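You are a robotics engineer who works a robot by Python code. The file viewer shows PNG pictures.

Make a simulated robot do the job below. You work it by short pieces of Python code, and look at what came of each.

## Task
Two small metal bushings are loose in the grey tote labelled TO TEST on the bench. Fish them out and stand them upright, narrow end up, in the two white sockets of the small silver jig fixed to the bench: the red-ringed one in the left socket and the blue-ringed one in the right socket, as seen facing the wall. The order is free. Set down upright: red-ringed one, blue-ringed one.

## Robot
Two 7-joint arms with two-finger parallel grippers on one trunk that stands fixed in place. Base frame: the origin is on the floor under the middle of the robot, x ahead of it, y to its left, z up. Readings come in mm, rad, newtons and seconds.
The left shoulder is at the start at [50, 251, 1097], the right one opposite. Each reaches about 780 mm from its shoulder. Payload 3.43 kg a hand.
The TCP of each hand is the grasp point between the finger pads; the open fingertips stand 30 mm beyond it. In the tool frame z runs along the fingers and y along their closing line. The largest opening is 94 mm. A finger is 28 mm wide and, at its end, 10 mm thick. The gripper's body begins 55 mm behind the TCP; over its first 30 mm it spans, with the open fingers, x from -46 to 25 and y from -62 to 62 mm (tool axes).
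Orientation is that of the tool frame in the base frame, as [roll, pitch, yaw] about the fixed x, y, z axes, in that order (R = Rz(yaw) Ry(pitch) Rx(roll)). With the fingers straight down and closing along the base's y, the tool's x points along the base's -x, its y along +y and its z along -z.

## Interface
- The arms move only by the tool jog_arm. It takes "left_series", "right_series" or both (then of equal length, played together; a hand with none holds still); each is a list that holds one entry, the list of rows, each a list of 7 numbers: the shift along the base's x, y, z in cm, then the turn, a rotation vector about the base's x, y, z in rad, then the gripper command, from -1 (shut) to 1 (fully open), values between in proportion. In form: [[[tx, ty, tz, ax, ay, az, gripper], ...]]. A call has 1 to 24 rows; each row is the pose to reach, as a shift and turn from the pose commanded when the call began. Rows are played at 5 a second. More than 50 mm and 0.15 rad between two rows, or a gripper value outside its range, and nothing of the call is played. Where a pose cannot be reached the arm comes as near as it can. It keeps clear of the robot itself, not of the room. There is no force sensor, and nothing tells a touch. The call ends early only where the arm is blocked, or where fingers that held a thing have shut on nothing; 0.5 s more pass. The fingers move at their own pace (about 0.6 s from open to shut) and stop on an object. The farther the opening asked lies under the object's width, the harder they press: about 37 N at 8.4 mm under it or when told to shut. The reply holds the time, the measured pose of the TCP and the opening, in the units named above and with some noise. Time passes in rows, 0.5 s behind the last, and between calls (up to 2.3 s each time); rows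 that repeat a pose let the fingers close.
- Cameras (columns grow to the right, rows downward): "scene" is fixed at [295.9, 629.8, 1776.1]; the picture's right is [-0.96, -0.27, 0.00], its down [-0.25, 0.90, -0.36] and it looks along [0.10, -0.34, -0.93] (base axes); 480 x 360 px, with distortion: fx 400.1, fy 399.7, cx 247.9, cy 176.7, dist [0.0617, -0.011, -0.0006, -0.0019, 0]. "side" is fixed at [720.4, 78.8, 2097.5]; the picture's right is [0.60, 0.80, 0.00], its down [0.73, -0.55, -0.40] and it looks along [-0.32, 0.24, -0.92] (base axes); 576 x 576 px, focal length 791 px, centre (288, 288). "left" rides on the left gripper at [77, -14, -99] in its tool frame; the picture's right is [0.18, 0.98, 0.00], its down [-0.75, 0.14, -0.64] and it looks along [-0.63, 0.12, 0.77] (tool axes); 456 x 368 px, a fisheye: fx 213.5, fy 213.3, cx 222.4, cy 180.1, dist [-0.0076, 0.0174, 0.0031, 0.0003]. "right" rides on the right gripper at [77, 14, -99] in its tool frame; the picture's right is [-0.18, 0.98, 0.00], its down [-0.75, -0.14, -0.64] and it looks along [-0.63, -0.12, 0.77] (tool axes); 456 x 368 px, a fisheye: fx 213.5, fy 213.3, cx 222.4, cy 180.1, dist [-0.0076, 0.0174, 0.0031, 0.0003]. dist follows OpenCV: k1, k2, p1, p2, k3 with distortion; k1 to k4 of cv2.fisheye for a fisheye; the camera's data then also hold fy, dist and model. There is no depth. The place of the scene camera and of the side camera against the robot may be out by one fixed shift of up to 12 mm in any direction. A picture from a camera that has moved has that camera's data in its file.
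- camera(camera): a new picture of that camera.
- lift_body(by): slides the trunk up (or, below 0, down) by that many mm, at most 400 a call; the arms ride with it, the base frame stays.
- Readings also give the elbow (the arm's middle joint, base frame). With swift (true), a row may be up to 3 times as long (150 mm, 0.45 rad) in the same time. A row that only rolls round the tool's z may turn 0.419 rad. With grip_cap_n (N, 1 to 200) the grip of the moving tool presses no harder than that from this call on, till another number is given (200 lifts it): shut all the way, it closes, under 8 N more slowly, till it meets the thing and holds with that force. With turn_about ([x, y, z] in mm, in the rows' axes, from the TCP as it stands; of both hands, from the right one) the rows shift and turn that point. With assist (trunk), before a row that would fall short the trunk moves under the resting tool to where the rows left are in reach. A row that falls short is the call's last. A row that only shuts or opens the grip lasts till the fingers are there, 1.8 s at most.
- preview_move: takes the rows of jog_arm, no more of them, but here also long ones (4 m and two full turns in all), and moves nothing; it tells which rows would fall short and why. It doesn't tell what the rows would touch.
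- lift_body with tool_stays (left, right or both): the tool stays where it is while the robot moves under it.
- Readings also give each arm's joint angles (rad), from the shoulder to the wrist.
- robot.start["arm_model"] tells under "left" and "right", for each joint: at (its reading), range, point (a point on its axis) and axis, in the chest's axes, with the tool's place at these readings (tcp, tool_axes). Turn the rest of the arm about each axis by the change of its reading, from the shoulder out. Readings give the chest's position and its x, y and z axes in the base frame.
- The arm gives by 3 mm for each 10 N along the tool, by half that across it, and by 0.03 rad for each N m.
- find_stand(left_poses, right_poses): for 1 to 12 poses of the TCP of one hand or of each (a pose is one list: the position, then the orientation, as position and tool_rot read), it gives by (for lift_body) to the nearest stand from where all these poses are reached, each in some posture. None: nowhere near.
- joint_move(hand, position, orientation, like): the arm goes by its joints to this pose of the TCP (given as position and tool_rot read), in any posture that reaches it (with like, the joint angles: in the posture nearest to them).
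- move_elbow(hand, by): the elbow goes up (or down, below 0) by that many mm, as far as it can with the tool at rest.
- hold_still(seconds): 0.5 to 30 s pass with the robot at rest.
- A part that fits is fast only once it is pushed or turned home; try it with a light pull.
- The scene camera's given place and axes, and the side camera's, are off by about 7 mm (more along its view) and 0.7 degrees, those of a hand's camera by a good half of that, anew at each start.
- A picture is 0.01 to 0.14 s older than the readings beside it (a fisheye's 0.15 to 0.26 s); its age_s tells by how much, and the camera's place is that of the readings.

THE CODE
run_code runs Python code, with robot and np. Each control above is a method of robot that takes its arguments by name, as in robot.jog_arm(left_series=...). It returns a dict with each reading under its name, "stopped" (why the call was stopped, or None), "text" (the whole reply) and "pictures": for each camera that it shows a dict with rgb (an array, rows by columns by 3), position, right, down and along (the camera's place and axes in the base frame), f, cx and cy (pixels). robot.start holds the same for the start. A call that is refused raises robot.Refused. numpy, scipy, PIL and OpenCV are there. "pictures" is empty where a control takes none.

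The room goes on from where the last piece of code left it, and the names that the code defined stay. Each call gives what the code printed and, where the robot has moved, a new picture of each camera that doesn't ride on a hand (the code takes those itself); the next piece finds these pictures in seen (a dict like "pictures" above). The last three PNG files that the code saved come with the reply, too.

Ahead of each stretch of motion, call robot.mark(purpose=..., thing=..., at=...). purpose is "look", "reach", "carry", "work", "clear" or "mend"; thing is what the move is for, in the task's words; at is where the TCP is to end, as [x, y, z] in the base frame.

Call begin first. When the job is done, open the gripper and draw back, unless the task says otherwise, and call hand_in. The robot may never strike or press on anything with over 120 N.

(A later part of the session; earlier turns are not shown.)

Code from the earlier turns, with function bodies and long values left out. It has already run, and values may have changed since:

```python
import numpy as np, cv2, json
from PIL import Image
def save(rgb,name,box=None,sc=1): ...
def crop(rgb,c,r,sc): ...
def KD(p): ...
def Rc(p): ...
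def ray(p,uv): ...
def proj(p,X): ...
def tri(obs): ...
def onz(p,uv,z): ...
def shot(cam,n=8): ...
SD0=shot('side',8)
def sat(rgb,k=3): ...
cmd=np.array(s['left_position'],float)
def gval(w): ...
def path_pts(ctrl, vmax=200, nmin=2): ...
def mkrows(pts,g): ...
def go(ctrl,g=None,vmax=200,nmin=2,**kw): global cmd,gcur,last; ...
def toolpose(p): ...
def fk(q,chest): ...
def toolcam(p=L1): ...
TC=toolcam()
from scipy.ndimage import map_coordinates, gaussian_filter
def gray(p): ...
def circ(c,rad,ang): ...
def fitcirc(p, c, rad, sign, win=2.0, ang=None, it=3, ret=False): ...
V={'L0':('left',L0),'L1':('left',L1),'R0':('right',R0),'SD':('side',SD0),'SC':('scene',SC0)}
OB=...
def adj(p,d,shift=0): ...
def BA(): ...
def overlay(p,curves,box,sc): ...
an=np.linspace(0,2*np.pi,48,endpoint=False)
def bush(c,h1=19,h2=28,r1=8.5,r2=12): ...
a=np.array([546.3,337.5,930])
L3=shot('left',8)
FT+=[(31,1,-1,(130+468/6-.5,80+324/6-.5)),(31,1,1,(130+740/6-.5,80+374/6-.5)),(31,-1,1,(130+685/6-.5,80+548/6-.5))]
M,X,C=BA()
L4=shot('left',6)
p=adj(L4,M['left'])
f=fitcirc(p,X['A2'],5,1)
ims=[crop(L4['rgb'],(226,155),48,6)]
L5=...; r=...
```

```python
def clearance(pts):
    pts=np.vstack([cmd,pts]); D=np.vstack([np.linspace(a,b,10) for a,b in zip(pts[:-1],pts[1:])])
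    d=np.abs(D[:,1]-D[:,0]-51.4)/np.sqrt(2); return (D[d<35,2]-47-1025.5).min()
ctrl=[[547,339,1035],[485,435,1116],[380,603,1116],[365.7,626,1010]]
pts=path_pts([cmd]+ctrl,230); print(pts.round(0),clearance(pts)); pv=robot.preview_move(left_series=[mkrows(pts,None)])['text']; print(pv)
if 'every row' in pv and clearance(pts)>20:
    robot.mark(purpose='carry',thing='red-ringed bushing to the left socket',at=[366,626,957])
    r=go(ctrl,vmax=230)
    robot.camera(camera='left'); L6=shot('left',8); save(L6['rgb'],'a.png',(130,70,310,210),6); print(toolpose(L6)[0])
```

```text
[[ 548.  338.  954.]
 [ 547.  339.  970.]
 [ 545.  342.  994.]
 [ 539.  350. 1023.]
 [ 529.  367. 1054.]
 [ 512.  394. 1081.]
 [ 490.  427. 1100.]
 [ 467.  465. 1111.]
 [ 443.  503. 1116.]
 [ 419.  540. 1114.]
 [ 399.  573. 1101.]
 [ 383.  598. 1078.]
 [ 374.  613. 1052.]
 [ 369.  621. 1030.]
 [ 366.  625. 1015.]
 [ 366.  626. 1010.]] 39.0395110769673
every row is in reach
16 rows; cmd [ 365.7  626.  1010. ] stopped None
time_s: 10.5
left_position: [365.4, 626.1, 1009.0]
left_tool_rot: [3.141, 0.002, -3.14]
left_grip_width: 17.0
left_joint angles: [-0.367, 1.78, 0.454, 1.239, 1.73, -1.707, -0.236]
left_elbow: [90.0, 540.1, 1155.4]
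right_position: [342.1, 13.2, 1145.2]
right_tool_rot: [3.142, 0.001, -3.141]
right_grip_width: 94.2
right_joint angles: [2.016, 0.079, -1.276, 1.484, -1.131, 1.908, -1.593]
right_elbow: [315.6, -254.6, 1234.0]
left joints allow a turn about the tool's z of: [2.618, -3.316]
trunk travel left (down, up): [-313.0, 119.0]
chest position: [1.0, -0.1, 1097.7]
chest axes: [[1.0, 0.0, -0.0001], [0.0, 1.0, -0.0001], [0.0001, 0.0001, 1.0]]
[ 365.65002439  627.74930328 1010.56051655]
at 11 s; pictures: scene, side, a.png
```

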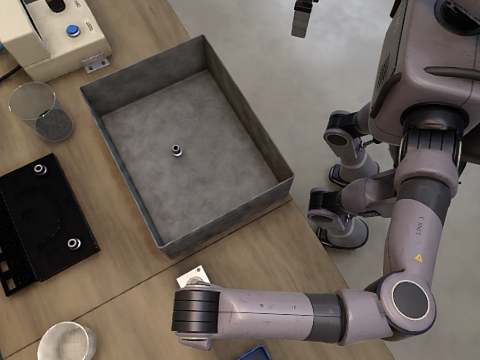

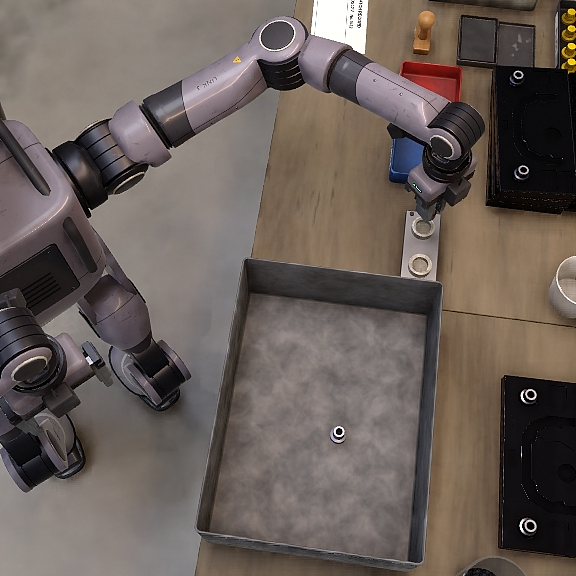

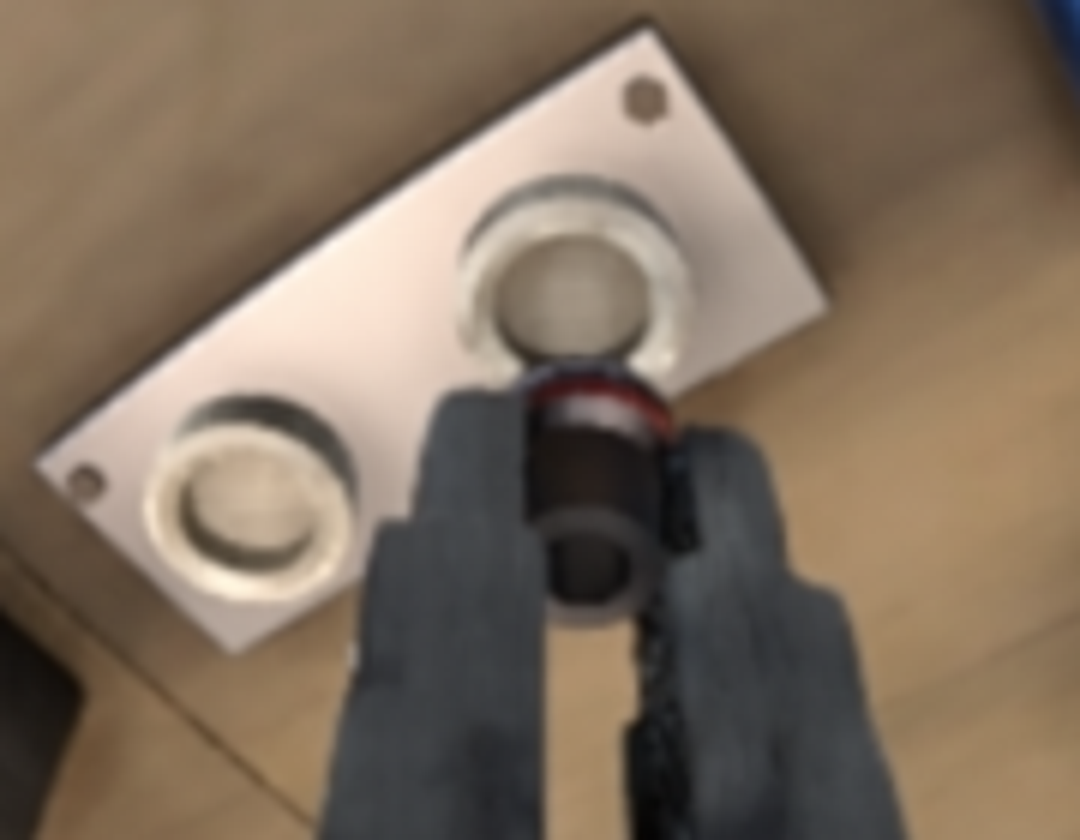

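```python
V['L6']=('left',L6); V['L4']=('left',L4); OB['A2']['L4']=((226.95,164.83),.25); p=adj(L6,M['left'])
vis=np.radians(np.linspace(55,305,40))
for k,a_ in(('S1',vis),('S2',None)):
    f=fitcirc(p,X[k],13.6,1,1.8,ang=a_); print(k,f); OB[k]['L6']=(tuple(f[3]),.3)
u6=lambda x,y:(130+x/6-.5,70+y/6-.5)
OB['screw1']['L6']=(u6(646,100),.4); OB['screw2']['L6']=(u6(84,486),.4); OB['jigc1']['L6']=(u6(648,22),.5)
OB['jigc2']={'L6':(u6(31,465),.5),'L0':((120+872/5-.5,100+181/5-.5),.5),'SC':((156+180/4-.5,255+40/4-.5),.6)}
OB['jigc3']={'L6':(u6(833,308),.5),'L0':((303+(1055-540)/9-.5,100+264/9-.5),.7),'SC':((156+204/4-.5,255+345/4-.5),.6),'SD':((373+272/4-.5,197+70/4-.5),.6)}
M,X,C=BA()
def sock(c): c=np.array(c); return [(circ(c,13.6,an),(255,0,0)),(circ(c,19,an),(255,0,0)),(circ(c-[0,0,8],13.6,an),(0,0,255)),(circ(c-[0,0,12],19,an),(0,0,255))]
Image.fromarray(overlay(C['L6'],sock(X['S1'])+sock(X['S2']),(148,92,256,178),10)).save('a.png')
T=adj(TC,M['left'])
def inhand(L,ztop=18.8,uv=(227.5,164.5)):
    # camera in a level frame with the TCP at the origin
    Rl=np.diag([-1.,1,-1]); q=dict(L); q['position']=Rl@T['position']
    for k in('right','down','along'): q[k]=Rl@T[k]
    f=fitcirc(q,onz(q,uv,-ztop),5,1,1.2,ang=np.radians(np.linspace(-50,230,40))); return q,f
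ims=[]
for L in(L4,L5,L6):
    q,f=inhand(L); print(f); ims.append(overlay(q,bush(f[0],19,27.5,8,12.5),(208,120,248,180),10))
Image.fromarray(np.hstack(ims)).save('b.png')
```

```text
S1 (array([368.86, 626.71, 918.95]), np.float64(13.76), 0.75, array([223.84, 121.3 ]))
S2 (array([417.39, 577.49, 918.95]), np.float64(13.64), 0.66, array([170.59, 154.83]))
cost 31.5 105 hw [13.  29.8  0.7] shift [-1.  -1.1 -2.5]
left [-3.7 -4.3 -2.6] [-0.29  0.17  0.22]
right [ 1.  -1.1  0.9] [ 0.05 -0.02 -0.12]
side [-0.3  0.7 -0.2] [-0.36  0.01  0.09]
scene [0.7 0.6 1.7] [-0.38  0.38  0.16]
A [446.9 332.9 931. ] [1.1 0.5 1.8] {'SD': [-0.2, -0.1], 'SC': [0.0, 0.1], 'L0': [0.1, 0.0], 'R0': [-0.0, 0.2], 'L1': [-0.0, 0.0]}
B [553.  297.5 931. ] [1.2 0.5 1.8] {'SD': [0.1, 0.1], 'SC': [0.1, 0.2], 'L0': [0.1, 0.4], 'R0': [0.2, -0.2], 'L3': [-0.1, -0.1]}
S1 [367.1 626.6 920.4] [1.1 0.7 1.6] {'SD': [0.2, -0.1], 'SC': [-0.4, -0.5], 'L0': [-0.3, -0.0], 'L1': [-0.2, 0.2], 'L6': [0.2, -0.3]}
S2 [415.7 577.5 920.4] [1.1 0.6 1.6] {'SD': [0.0, -0.1], 'SC': [0.1, -0.0], 'L0': [0.3, -0.3], 'L6': [-0.1, 0.3]}
screw1 [333.3 632.6 909.9] [1.1 0.8 1.7] {'SD': [0.0, 0.3], 'SC': [0.2, 0.2], 'L0': [0.1, 0.3], 'L1': [0.3, 0.2], 'L6': [-0.1, -0.1]}
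screw2 [421.1 543.8 909.9] [1.2 0.7 1.7] {'SC': [-0.0, -0.0], 'L0': [-0.1, 0.5], 'L6': [0.1, -0.3]}
rimNL [ 277.7  329.5 1026. ] [1.6 1.3 2.1] {'SD': [0.1, -0.6], 'SC': [-0.6, -0.0], 'L0': [-0.4, -0.1]}
rimFL [ 485.5  536.8 1026.1] [1.7 1.8 2.1] {'SD': [-0.1, 0.0], 'SC': [-0.7, -0.2], 'L1': [-0.9, 0.0], 'L2': [0.2, -2.6]}
rimFR [ 766.3  256.2 1026. ] [2.4 2.  2.1] {'SD': [-0.9, -0.5], 'SC': [-2.1, -0.2]}
rimNR [ 555.3   51.4 1025.9] [2.2 1.9 2.1] {'SD': [0.1, -0.7], 'SC': [-0.8, -0.4], 'L0': [-1.3, 0.5]}
floorNR [554.4  59.  904.3] [2.5 3.  2.3] {'SC': [-0.4, 0.8], 'L0': [-0.6, -1.4], 'L1': [-0.9, -0.2], 'L2': [0.6, 0.5]}
jigc1 [322.  630.7 907.5] [1.1 0.8 1.9] {'SD': [-0.1, 0.1], 'SC': [0.2, 0.1], 'L0': [0.1, -0.5], 'L1': [0.2, -0.3], 'L6': [0.0, 0.8]}
floorFL [485.3 533.3 904.4] [1.5 1.8 2.2] {'L1': [0.6, 1.0], 'SD': [-0.2, -0.7], 'R0': [-1.1, -0.7], 'L2': [-0.7, -0.2]}
A2 [547.  338.3 931.6] [1.2 0.5 1.8] {'SD': [0.1, 0.0], 'SC': [0.1, -0.1], 'L3': [0.1, 0.0], 'L4': [-0.1, -0.0]}
jigc2 [420.1 531.8 906.6] [1.3 0.8 2.1] {'L6': [0.1, -0.4], 'L0': [0.1, 0.7], 'SC': [0.1, -0.5]}
jigc3 [362.9 672.  908.5] [1.2 1.  2.3] {'L6': [-0.3, -0.0], 'L0': [0.3, -0.1], 'SC': [-0.3, 0.6], 'SD': [-0.1, -0.2]}
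(array([  2.16,   0.41, -18.8 ]), np.float64(5.07), 0.12, array([227.02, 164.84]))
(array([  1.91,   0.3 , -18.8 ]), np.float64(5.14), 0.13, array([226.94, 164.53]))
(array([  1.85,   0.35, -18.8 ]), np.float64(5.24), 0.13, array([227.02, 164.47]))
at 11 s; pictures: a.png, b.png
```

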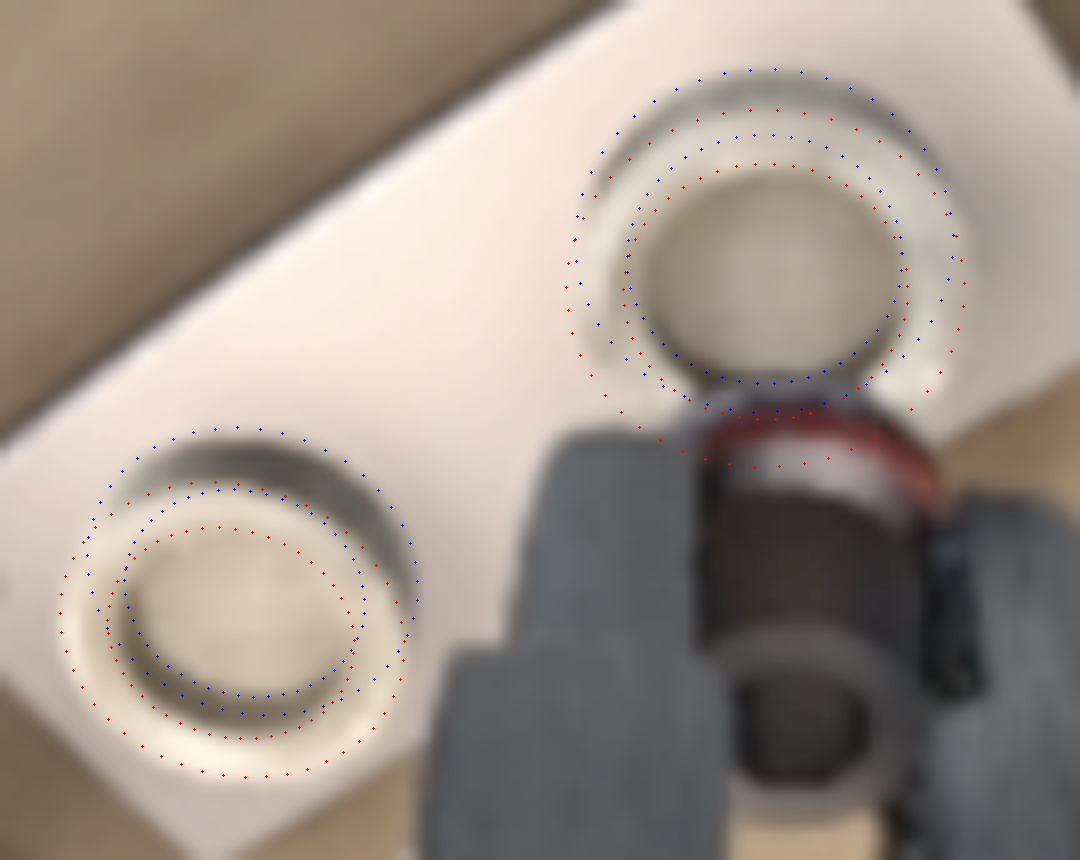

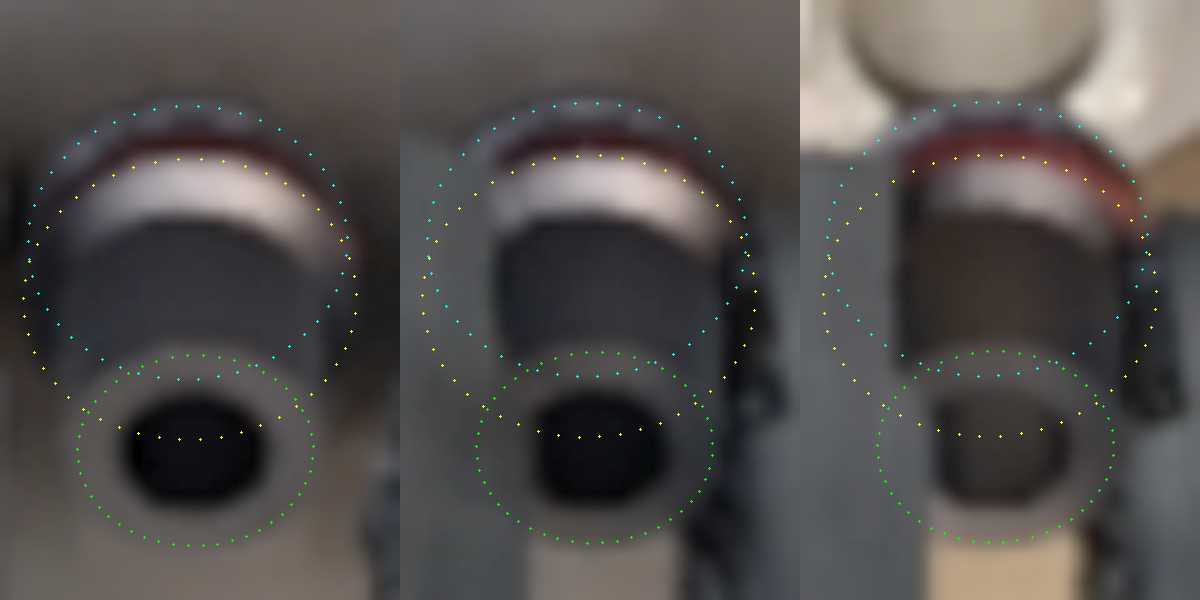

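```python
bc=Rc(C['L4'])@(X['A2']-C['L4']['position']); dist_b=np.linalg.norm(bc)
def held(p,uv): o,d=ray(p,uv); return o+d*dist_b
hb=held(C['L6'],(227.02,164.47)); print(hb,X['S1'],X['S1']-hb)
print('outer near',fitcirc(C['L6'],X['S1'],19,-1,1.5,ang=np.radians(np.linspace(125,235,30))))
dxy=(X['S1']-hb)[:2]; tgt=[cmd[0]+dxy[0],cmd[1]+dxy[1],cmd[2]-(hb[2]-28-X['S1'][2])+4]; print(tgt)
r=go([tgt],vmax=90,nmin=3)
robot.camera(camera='left'); L7=shot('left',8); save(L7['rgb'],'a.png',(110,70,310,220),6); print(toolpose(L7)[0])
p=adj(L7,M['left']); hb=held(p,(227.02,164.47)); print(hb)
Image.fromarray(overlay(p,sock(X['S1'])+sock(X['S2'])+bush(hb,19,28,8,12.5),(135,105,265,205),9)).save('b.png')
```

```text
[366.74089769 627.77611893 991.78103238] [367.13868539 626.5674056  920.43681256] [  0.39778771  -1.20871333 -71.34421982]
outer near (array([367.09, 627.46, 920.44]), np.float64(19.19), 0.11, array([224.95, 121.09]))
[np.float64(366.09778770522666), np.float64(624.7912866679902), np.float64(970.6557801828783)]
4 rows; cmd [366.1 624.8 970.7] stopped None
time_s: 11.7
left_position: [365.1, 626.2, 969.5]
left_tool_rot: [3.14, 0.0, -3.14]
left_grip_width: 17.0
left_joint angles: [-0.403, 1.73, 0.422, 1.286, 1.705, -1.625, -0.215]
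left_elbow: [87.8, 543.5, 1140.1]
right_position: [342.1, 13.3, 1145.2]
right_tool_rot: [3.142, 0.001, -3.141]
right_grip_width: 94.2
right_joint angles: [2.016, 0.079, -1.276, 1.484, -1.131, 1.908, -1.593]
right_elbow: [315.6, -254.6, 1234.0]
left joints allow a turn about the tool's z of: [2.793, -3.142]
trunk travel left (down, up): [-313.0, 119.0]
chest position: [1.0, -0.1, 1097.7]
chest axes: [[1.0, 0.0, -0.0001], [0.0, 1.0, -0.0001], [0.0001, 0.0001, 1.0]]
[365.21877075 625.82236293 971.69533091]
[366.81715686 626.1208155  953.34897455]
at 12 s; pictures: scene, side, a.png, b.png
```

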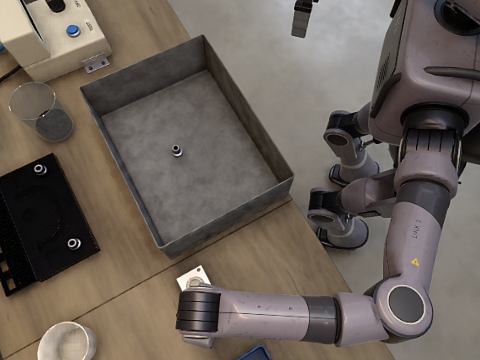

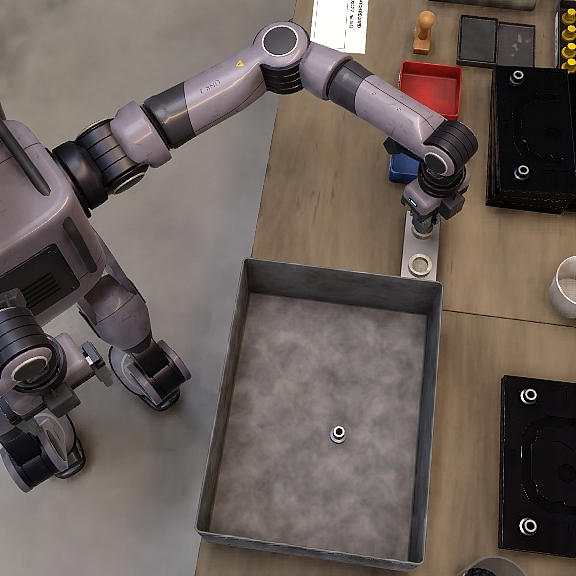

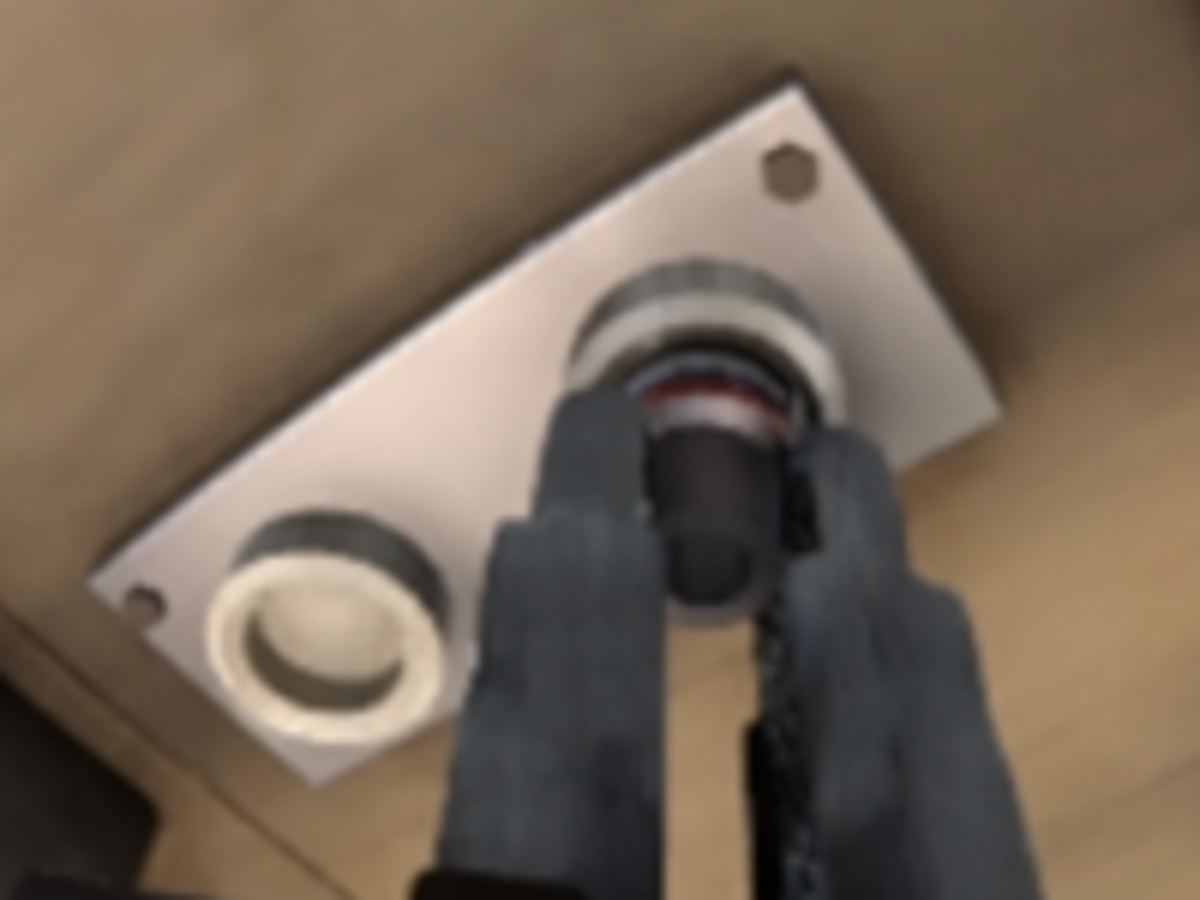

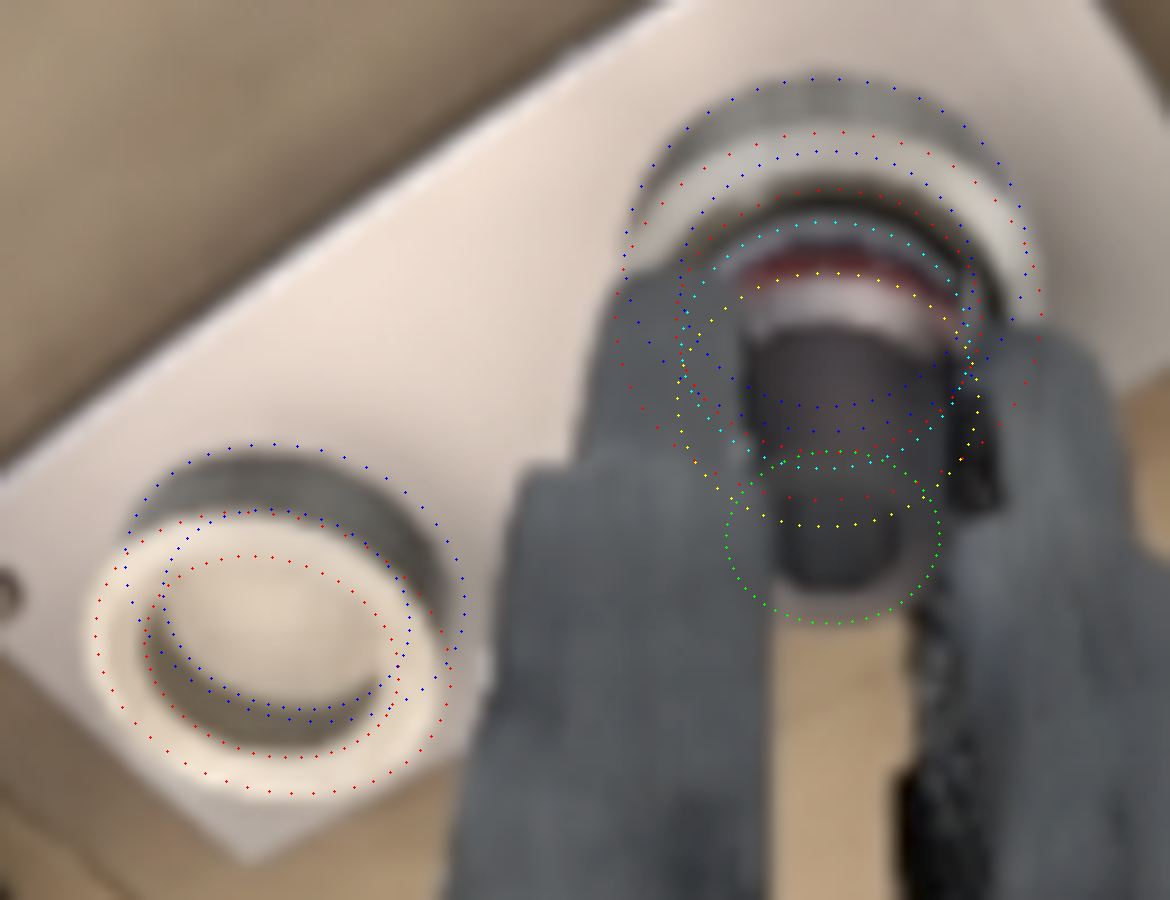

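```python
V['L7']=('left',L7); u7=lambda x,y:(110+x/6-.5,70+y/6-.5)
OB['screw1']['L7']=(u7(790,173),.4); OB['screw2']['L7']=(u7(144,609),.5); OB['jigc1']['L7']=(u7(794,80),.5); OB['jigc2']['L7']=(u7(85,584),.5); OB['jigc3']['L7']=(u7(1007,415),.5)
OB['jigc4']={'L6':(u6(233,658),.5),'L7':(u7(316,788),.5)}
f=fitcirc(p,X['S1'],19.2,-1,1.5,ang=np.radians(np.linspace(125,235,30))); print(f); OB['S1']['L7']=(tuple(f[3]),.5); OB['S1']['L6']=((224.95,121.09),.4)
OB['S2']['L7']=((135+262/9-.5,105+657/9-.5),.5)
M,X,C=BA()
bc=Rc(C['L4'])@(X['A2']-C['L4']['position']); dist_b=np.linalg.norm(bc)
hb=held(C['L7'],(227.02,164.47)); off=X['S1']-hb; print(hb,off)
if np.linalg.norm(off[:2])<2:
    tgt=cmd+[off[0],off[1],off[2]+28-8.5-0.5]
    r=go([[tgt[0],tgt[1],cmd[2]-3],tgt],vmax=35,nmin=4)
    robot.camera(camera='left'); L8=shot('left',8); print(toolpose(L8)[0])
    p=adj(L8,M['left']); hb=held(p,(227.02,164.47)); print(hb,inhand(L8)[1])
    Image.fromarray(overlay(p,sock(X['S1'])[:2]+sock(X['S2'])+bush(hb,19,28,8,12.5)[:1],(135,105,265,215),9)).save('b.png')
```

```text
(array([367.16, 626.55, 920.44]), np.float64(19.64), 0.08, array([226.51, 140.73]))
cost 32.5 120 hw [13.  29.8  0.7] shift [-0.9 -1.  -2.7]
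left [-3.8 -4.2 -2.6] [-0.26  0.21  0.21]
right [ 1.  -1.1  0.8] [ 0.05 -0.02 -0.12]
side [-0.1  0.7 -0.3] [-0.35 -0.01  0.03]
scene [0.9 0.7 1.9] [-0.36  0.38  0.1 ]
A [446.8 332.9 931. ] [1.1 0.5 1.8] {'SD': [-0.1, -0.1], 'SC': [0.0, 0.2], 'L0': [0.1, 0.0], 'R0': [-0.0, 0.2], 'L1': [-0.1, 0.0]}
B [552.9 297.6 931.1] [1.2 0.5 1.8] {'SD': [0.1, 0.2], 'SC': [0.1, 0.2], 'L0': [0.1, 0.4], 'R0': [0.2, -0.1], 'L3': [-0.1, -0.1]}
S1 [366.8 626.9 920.5] [1.  0.6 1.6] {'SD': [0.4, -0.2], 'SC': [-0.5, -0.2], 'L0': [-0.1, -0.0], 'L1': [-0.1, 0.2], 'L6': [-0.1, -0.3], 'L7': [-0.0, -0.4]}
S2 [415.4 577.2 920.5] [1.1 0.5 1.6] {'SD': [-0.0, -0.0], 'SC': [0.1, -0.1], 'L0': [0.2, -0.3], 'L6': [-0.0, 0.2], 'L7': [0.0, 0.2]}
screw1 [333.  632.  910.6] [1.  0.6 1.6] {'SD': [-0.0, 0.3], 'SC': [0.2, 0.1], 'L0': [0.1, 0.3], 'L1': [0.3, 0.2], 'L6': [-0.1, -0.2], 'L7': [0.1, 0.1]}
screw2 [420.8 543.6 910.6] [1.1 0.6 1.6] {'SC': [-0.1, -0.1], 'L0': [-0.1, 0.5], 'L6': [0.1, -0.2], 'L7': [-0.1, -0.2]}
rimNL [ 277.7  329.4 1026. ] [1.6 1.3 2.1] {'SD': [0.2, -0.6], 'SC': [-0.6, 0.0], 'L0': [-0.4, -0.1]}
rimFL [ 485.2  536.7 1026.2] [1.6 1.8 2. ] {'SD': [-0.1, 0.1], 'SC': [-0.7, -0.2], 'L1': [-1.0, -0.0], 'L2': [0.3, -2.6]}
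rimFR [ 766.3  256.5 1026. ] [2.4 2.  2.1] {'SD': [-0.9, -0.6], 'SC': [-2.1, -0.2]}
rimNR [ 555.4   51.5 1026. ] [2.2 1.9 2.1] {'SD': [0.1, -0.7], 'SC': [-0.8, -0.4], 'L0': [-1.3, 0.6]}
floorNR [554.3  59.3 904.4] [2.5 3.  2.3] {'SC': [-0.4, 0.9], 'L0': [-0.5, -1.4], 'L1': [-0.9, -0.2], 'L2': [0.6, 0.5]}
jigc1 [321.5 630.1 908. ] [1.  0.6 1.8] {'SD': [-0.2, 0.1], 'SC': [0.3, -0.0], 'L0': [0.0, -0.6], 'L1': [0.2, -0.4], 'L6': [0.0, 0.4], 'L7': [0.2, 0.4]}
floorFL [485.  533.2 904.4] [1.5 1.8 2.2] {'L1': [0.6, 1.0], 'SD': [-0.2, -0.7], 'R0': [-1.1, -0.7], 'L2': [-0.6, -0.2]}
A2 [546.9 338.3 931.7] [1.2 0.5 1.8] {'SD': [0.1, 0.0], 'SC': [0.1, -0.1], 'L3': [0.1, 0.0], 'L4': [-0.1, -0.0]}
jigc2 [419.8 531.7 907.4] [1.3 0.7 1.9] {'L6': [0.1, -0.2], 'L0': [0.2, 0.9], 'SC': [0.1, -0.5], 'L7': [-0.1, -0.2]}
jigc3 [362.6 671.6 909. ] [1.2 0.9 2.1] {'L6': [-0.1, -0.1], 'L0': [0.3, -0.1], 'SC': [-0.3, 0.5], 'SD': [-0.1, -0.2], 'L7': [-0.2, 0.0]}
jigc4 [461.4 573.2 907.5] [6.  1.3 6.1] {'L6': [-0.3, -0.1], 'L7': [0.2, 0.1]}
[366.81977749 626.50288267 953.39046948] [ -0.04877834   0.37233911 -32.85601527]
4 rows; cmd [366.  625.2 956.8] stopped None
time_s: 12.8
left_position: [363.9, 625.7, 965.7]
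left_tool_rot: [3.134, -0.002, -3.14]
left_grip_width: 17.1
left_joint angles: [-0.415, 1.726, 0.417, 1.288, 1.702, -1.613, -0.216]
left_elbow: [89.2, 543.7, 1141.9]
right_position: [338.4, 12.3, 1145.8]
right_tool_rot: [3.14, 0.002, -3.141]
right_grip_width: 94.2
right_joint angles: [2.014, 0.079, -1.276, 1.484, -1.133, 1.908, -1.593]
right_elbow: [318.8, -255.1, 1231.3]
left joints allow a turn about the tool's z of: [2.793, -3.142]
trunk travel left (down, up): [-313.0, 119.0]
chest position: [-1.7, -1.9, 1098.3]
chest axes: [[1.0, 0.0, 0.0021], [0.0, 1.0, 0.0016], [-0.0021, -0.0016, 1.0]]
[363.81507265 625.49931454 966.61339902]
[365.21176195 625.87644596 948.39796554] (array([  1.36,   0.54, -18.8 ]), np.float64(4.7), 0.5, array([227.45, 163.93]))
at 13 s; pictures: scene, side, b.png
```

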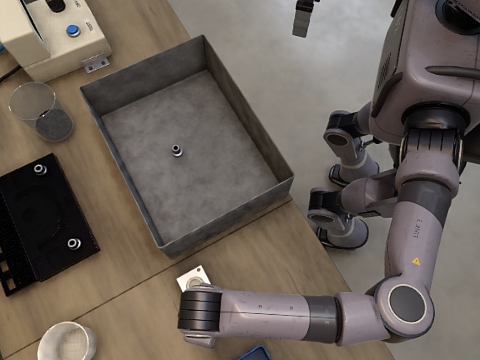

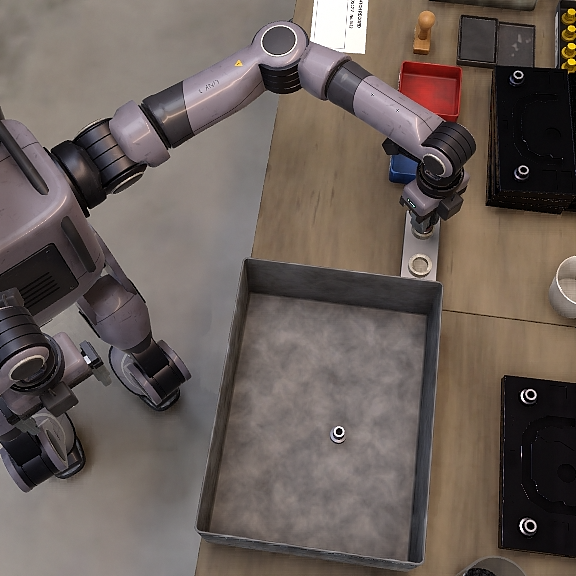

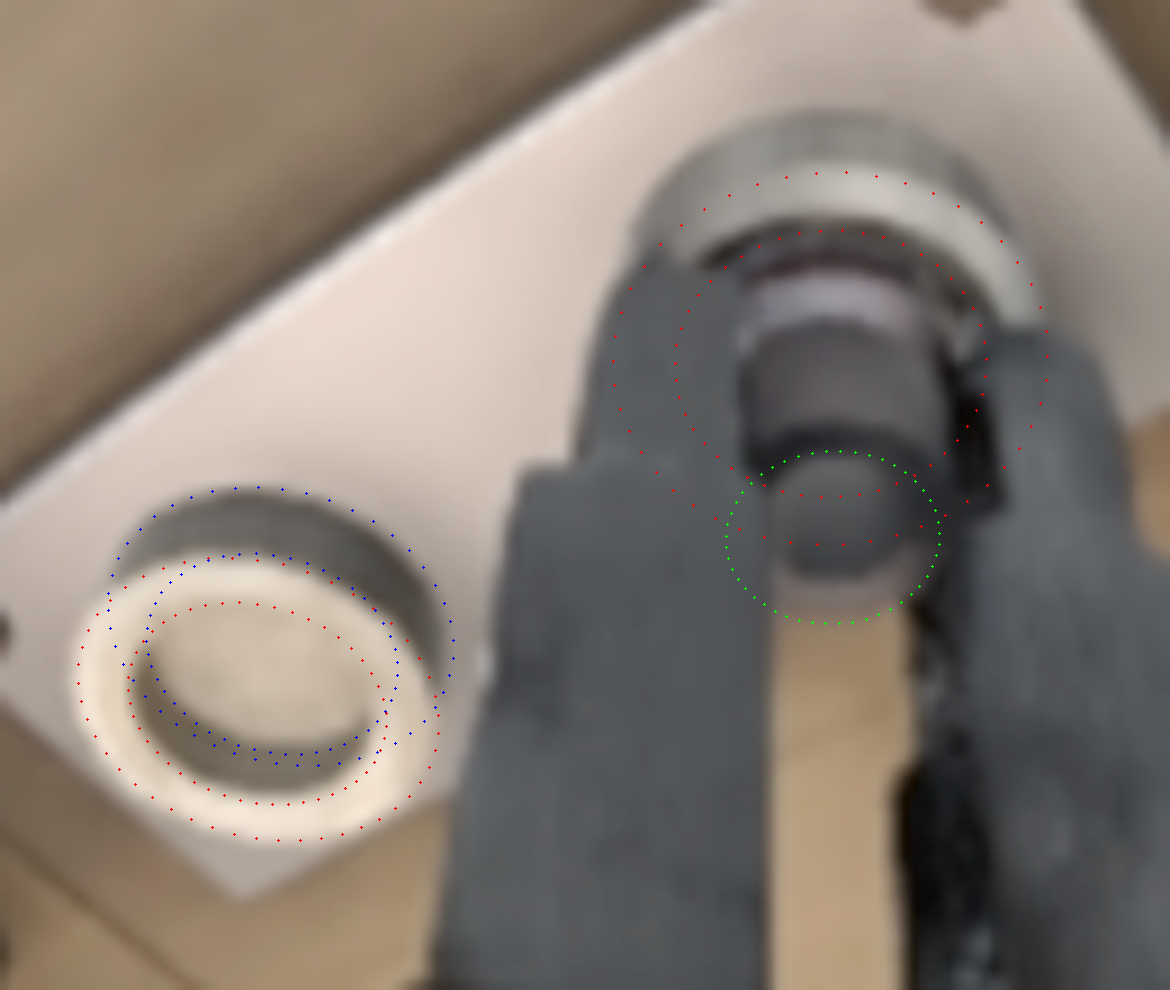

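```python
L8b=shot('left',10)
def big(L,box,sc,gam=0.7):
    im=cv2.resize(L['f32'][box[1]:box[3],box[0]:box[2]],None,fx=sc,fy=sc,interpolation=cv2.INTER_CUBIC)
    bl=cv2.GaussianBlur(im,(0,0),sc*1.0); im=np.clip(im+1.0*(im-bl),0,255)
    return (255*(im/255.)**gam).astype(np.uint8)
box=(198,110,258,182)
Image.fromarray(np.hstack([big(L,box,10) for L in(L7,L8b)])).save('a.png')
Image.fromarray(np.hstack([big(L8b,(135,150,195,210),10),big(L6,(195,92,255,152),10)])).save('b.png')
SD8=shot('side',8); Image.fromarray(np.hstack([big(SD8,(400,200,448,248),12),big(SD0,(400,200,448,248),12)])).save('c.png')
```

```text
at 13 s; pictures: a.png, b.png, c.png
```

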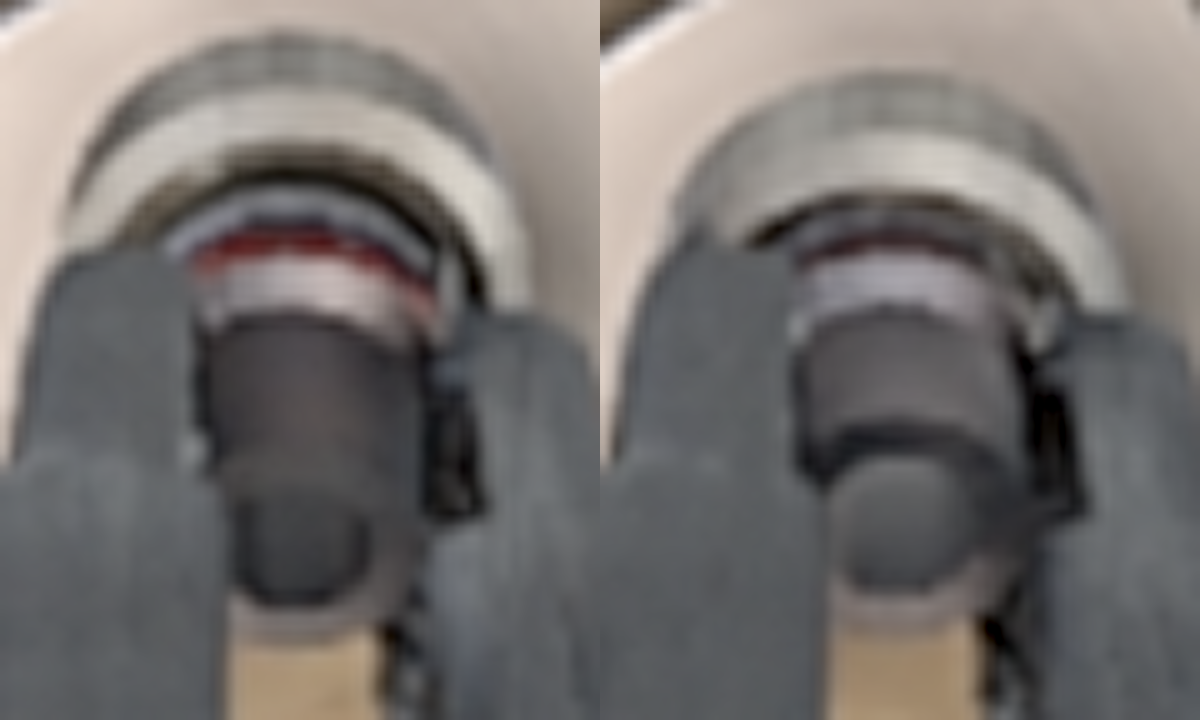

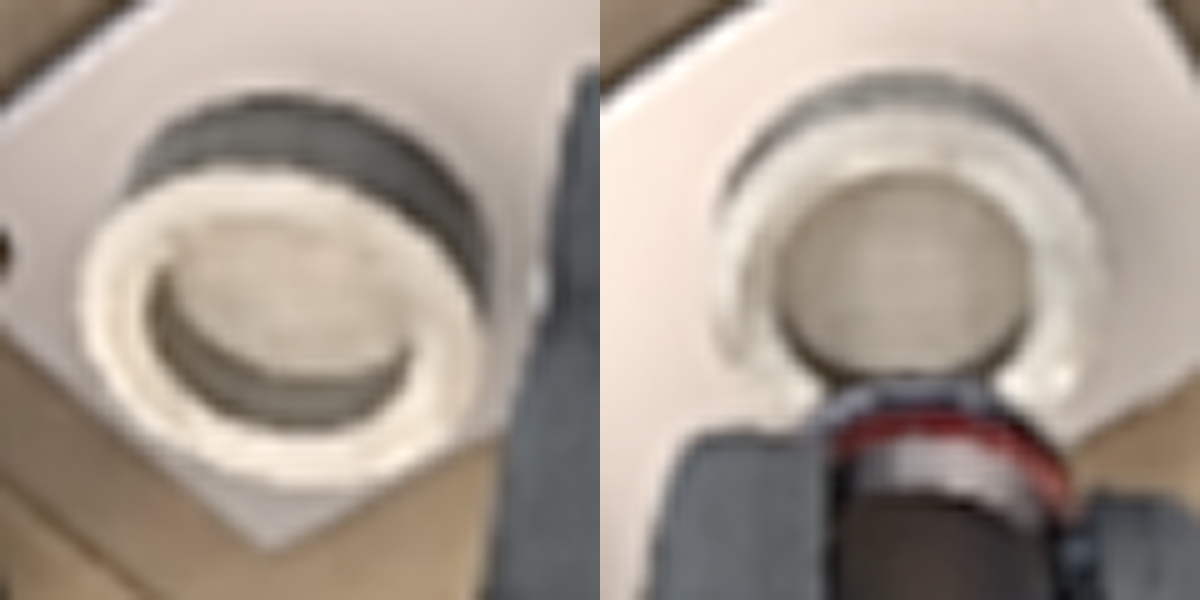

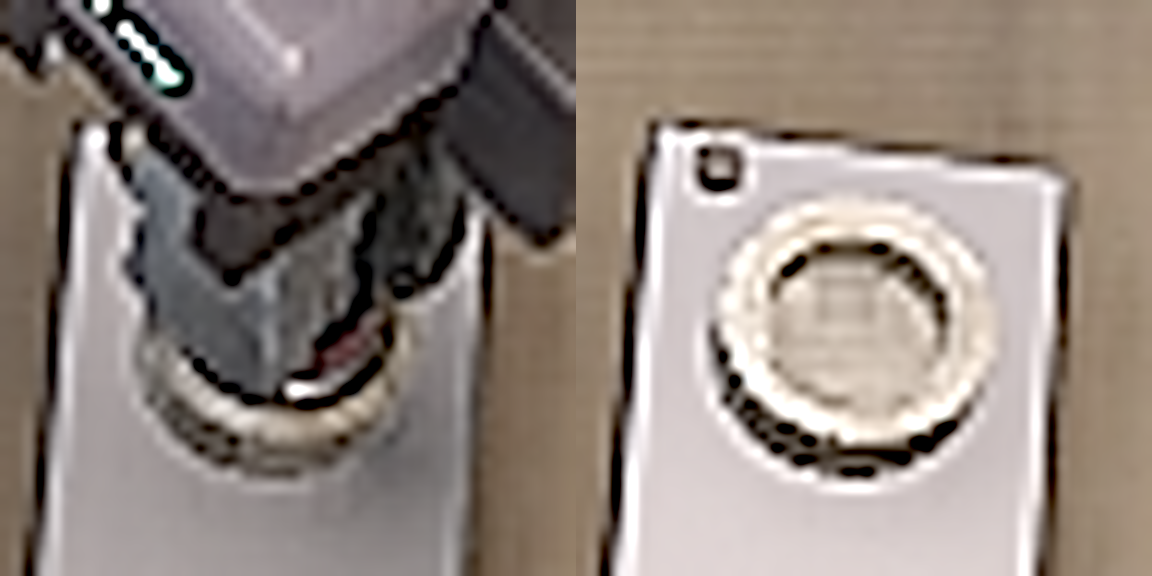

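```python
V['L8']=('left',L8b); p8=adj(L8b,M['left'])
def edges(p,c,rad,sign,a0,a1,win=1.2,n=24,G=None):
    G=gray(p) if G is None else G; ang=np.radians(np.linspace(a0,a1,n)); rs=rad+np.linspace(-win,win,61)
    I=np.array([map_coordinates(G,proj(p,circ(c,x,ang))[:,::-1].T,order=3) for x in rs])
    rr=rs[(sign*np.gradient(I,axis=0)).argmax(0)]; return ang,rr,proj(p,np.stack([c[0]+rr*np.cos(ang),c[1]+rr*np.sin(ang),np.full(n,c[2])],1))
def rect(p,c,half=24,sc=12,gam=0.7,rings=()):
    g=(np.arange(2*half*sc)+.5)/sc-half; yy,xx=np.meshgrid(g,g); uv=proj(p,np.stack([c[0]+xx.ravel(),c[1]+yy.ravel(),np.full(xx.size,c[2])],1)).astype(np.float32)
    f=p['f32']; f=f+1.0*(f-cv2.GaussianBlur(f,(0,0),1.0)) if p.get('model')=='fisheye' else f
    im=cv2.remap(f,uv[:,0].reshape(xx.shape),uv[:,1].reshape(xx.shape),cv2.INTER_CUBIC); im=(255*(np.clip(im,0,255)/255.)**gam).astype(np.uint8)
    for rr in rings:
        for t in an: cv2.circle(im,(int(round((half+rr*np.sin(t))*sc)),int(round((half+rr*np.cos(t))*sc))),1,(0,255,0),-1)
    return im
Image.fromarray(np.vstack([np.hstack([rect(q,X['S1'],sc=8,rings=(15,19.3)) for q in(C['L6'],C['L7'],p8)]),np.hstack([rect(q,X['S2'],sc=8,rings=(15,19.3)) for q in(C['L6'],C['L7'],p8)])])).save('a.png')
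Image.fromarray(np.hstack([rect(C['L4'],X['A2']-[0,0,22],sc=8,rings=(12.5,)),rect(C['L3'],X['A2']-[0,0,22],sc=8,rings=(12.5,)),rect(C['L1'],X['A']-[0,0,22],sc=8,rings=(12.5,))])).save('b.png')
save(L8b['rgb'],'c.png',(110,70,310,220),6)
```

```text
at 13 s; pictures: a.png, b.png, c.png
```

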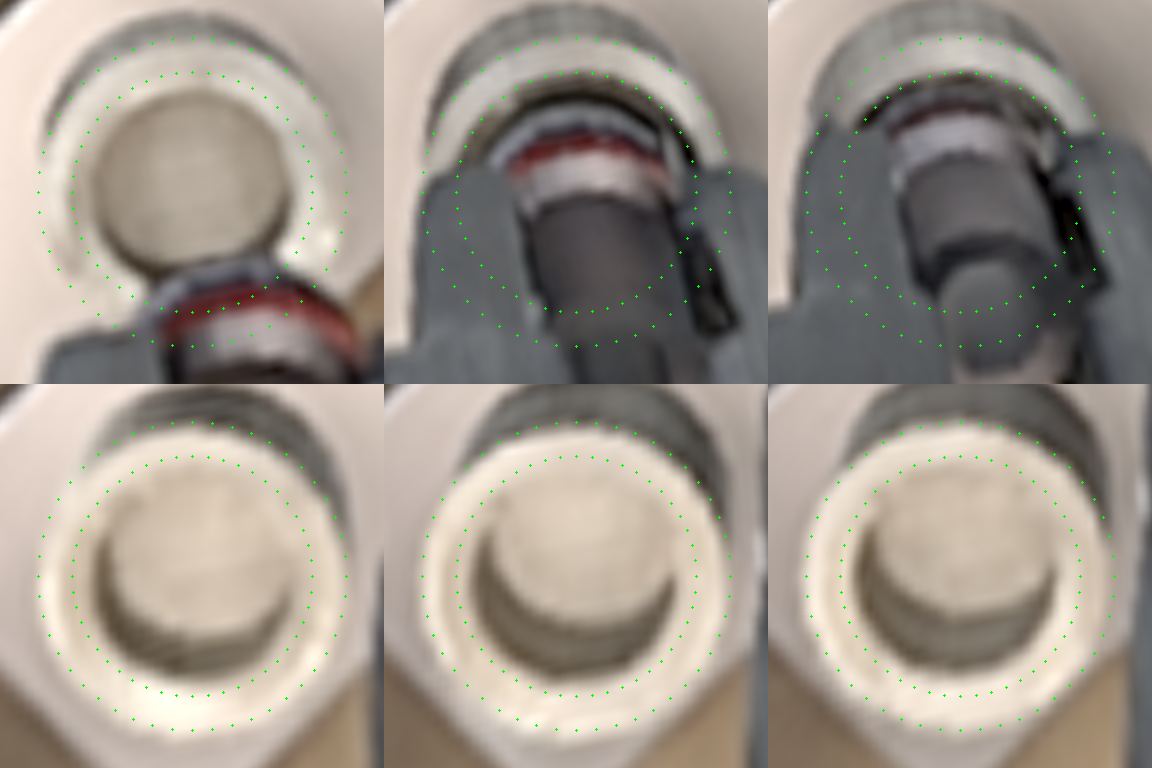

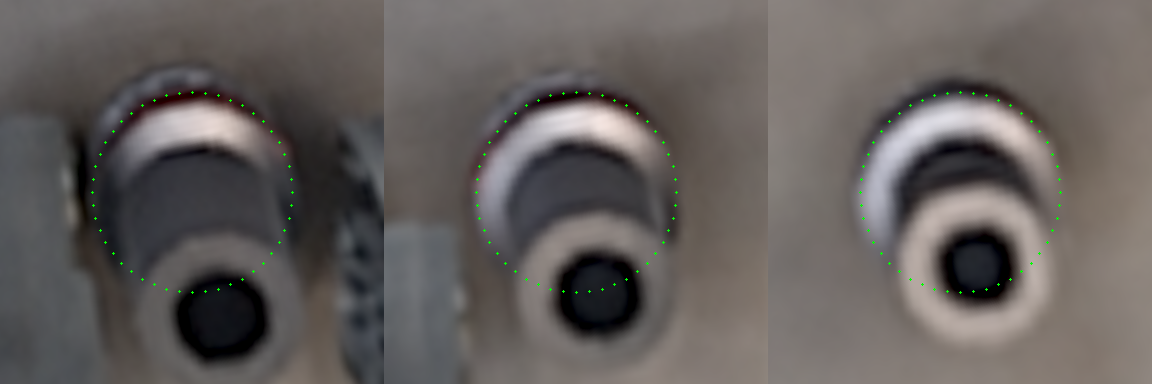

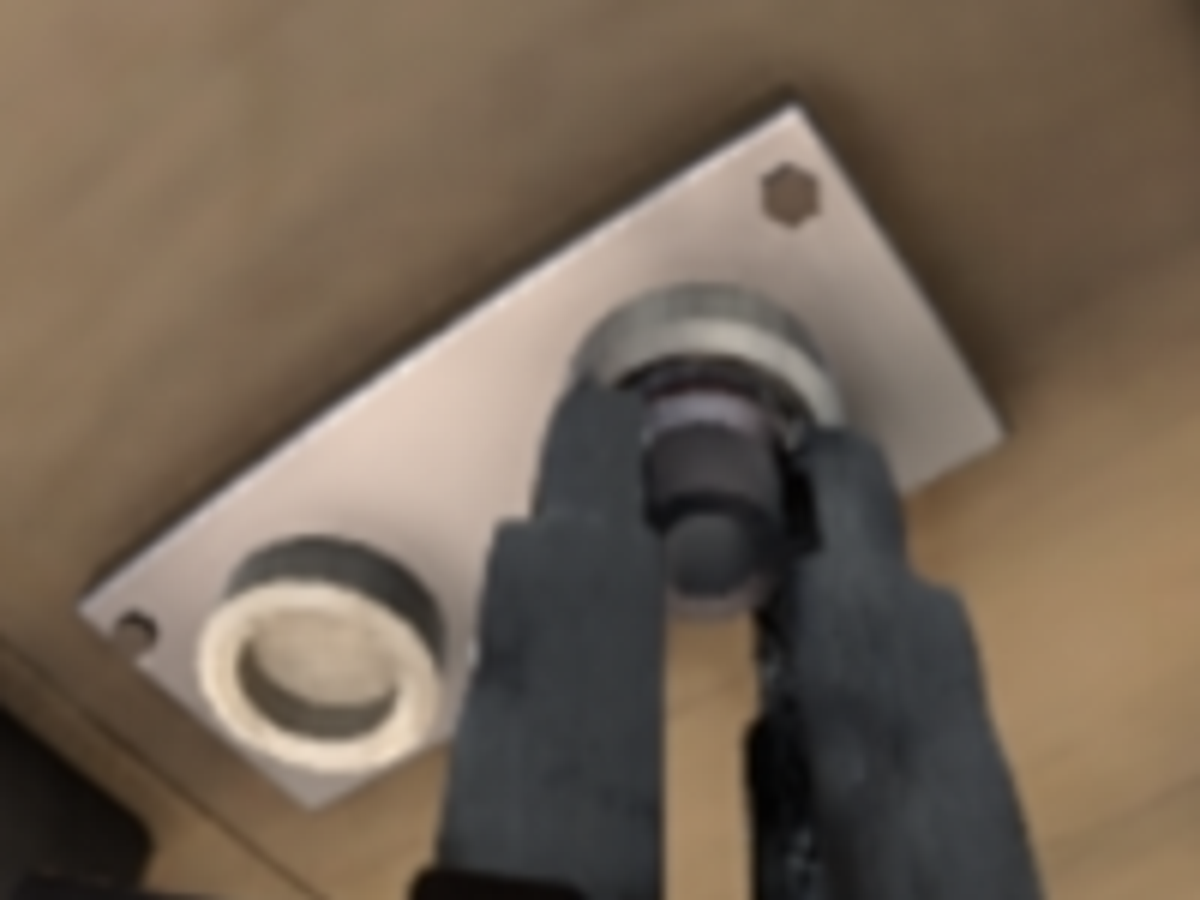

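```python
robot.mark(purpose='mend',thing='red-ringed bushing, caught leaning in the mouth of the left socket',at=[366,626,957])
r=go([[364.2,625.2,965.5]],vmax=35,nmin=3)
robot.camera(camera='left'); L9=shot('left',10); print(toolpose(L9)[0])
Image.fromarray(np.hstack([big(L,(206,110,252,182),9) for L in(L7,L8b,L9)])).save('a.png')
```

```text
3 rows; cmd [364.2 625.2 965.5] stopped None
time_s: 13.6
left_position: [363.4, 626.1, 965.2]
left_tool_rot: [-3.141, -0.002, -3.14]
left_grip_width: 17.0
left_joint angles: [-0.396, 1.716, 0.417, 1.293, 1.695, -1.625, -0.215]
left_elbow: [87.4, 542.3, 1135.5]
right_position: [339.5, 13.1, 1144.8]
right_tool_rot: [3.14, 0.001, -3.141]
right_grip_width: 94.2
right_joint angles: [2.016, 0.079, -1.274, 1.482, -1.131, 1.909, -1.593]
right_elbow: [318.8, -255.1, 1231.3]
left joints allow a turn about the tool's z of: [2.793, -3.142]
trunk travel left (down, up): [-313.0, 119.0]
chest position: [-1.1, 0.1, 1096.7]
chest axes: [[1.0, 0.0, 0.0003], [0.0, 1.0, 0.0002], [-0.0003, -0.0002, 1.0]]
[362.07849486 625.99210981 965.75645317]
at 14 s; pictures: scene, side, a.png
```

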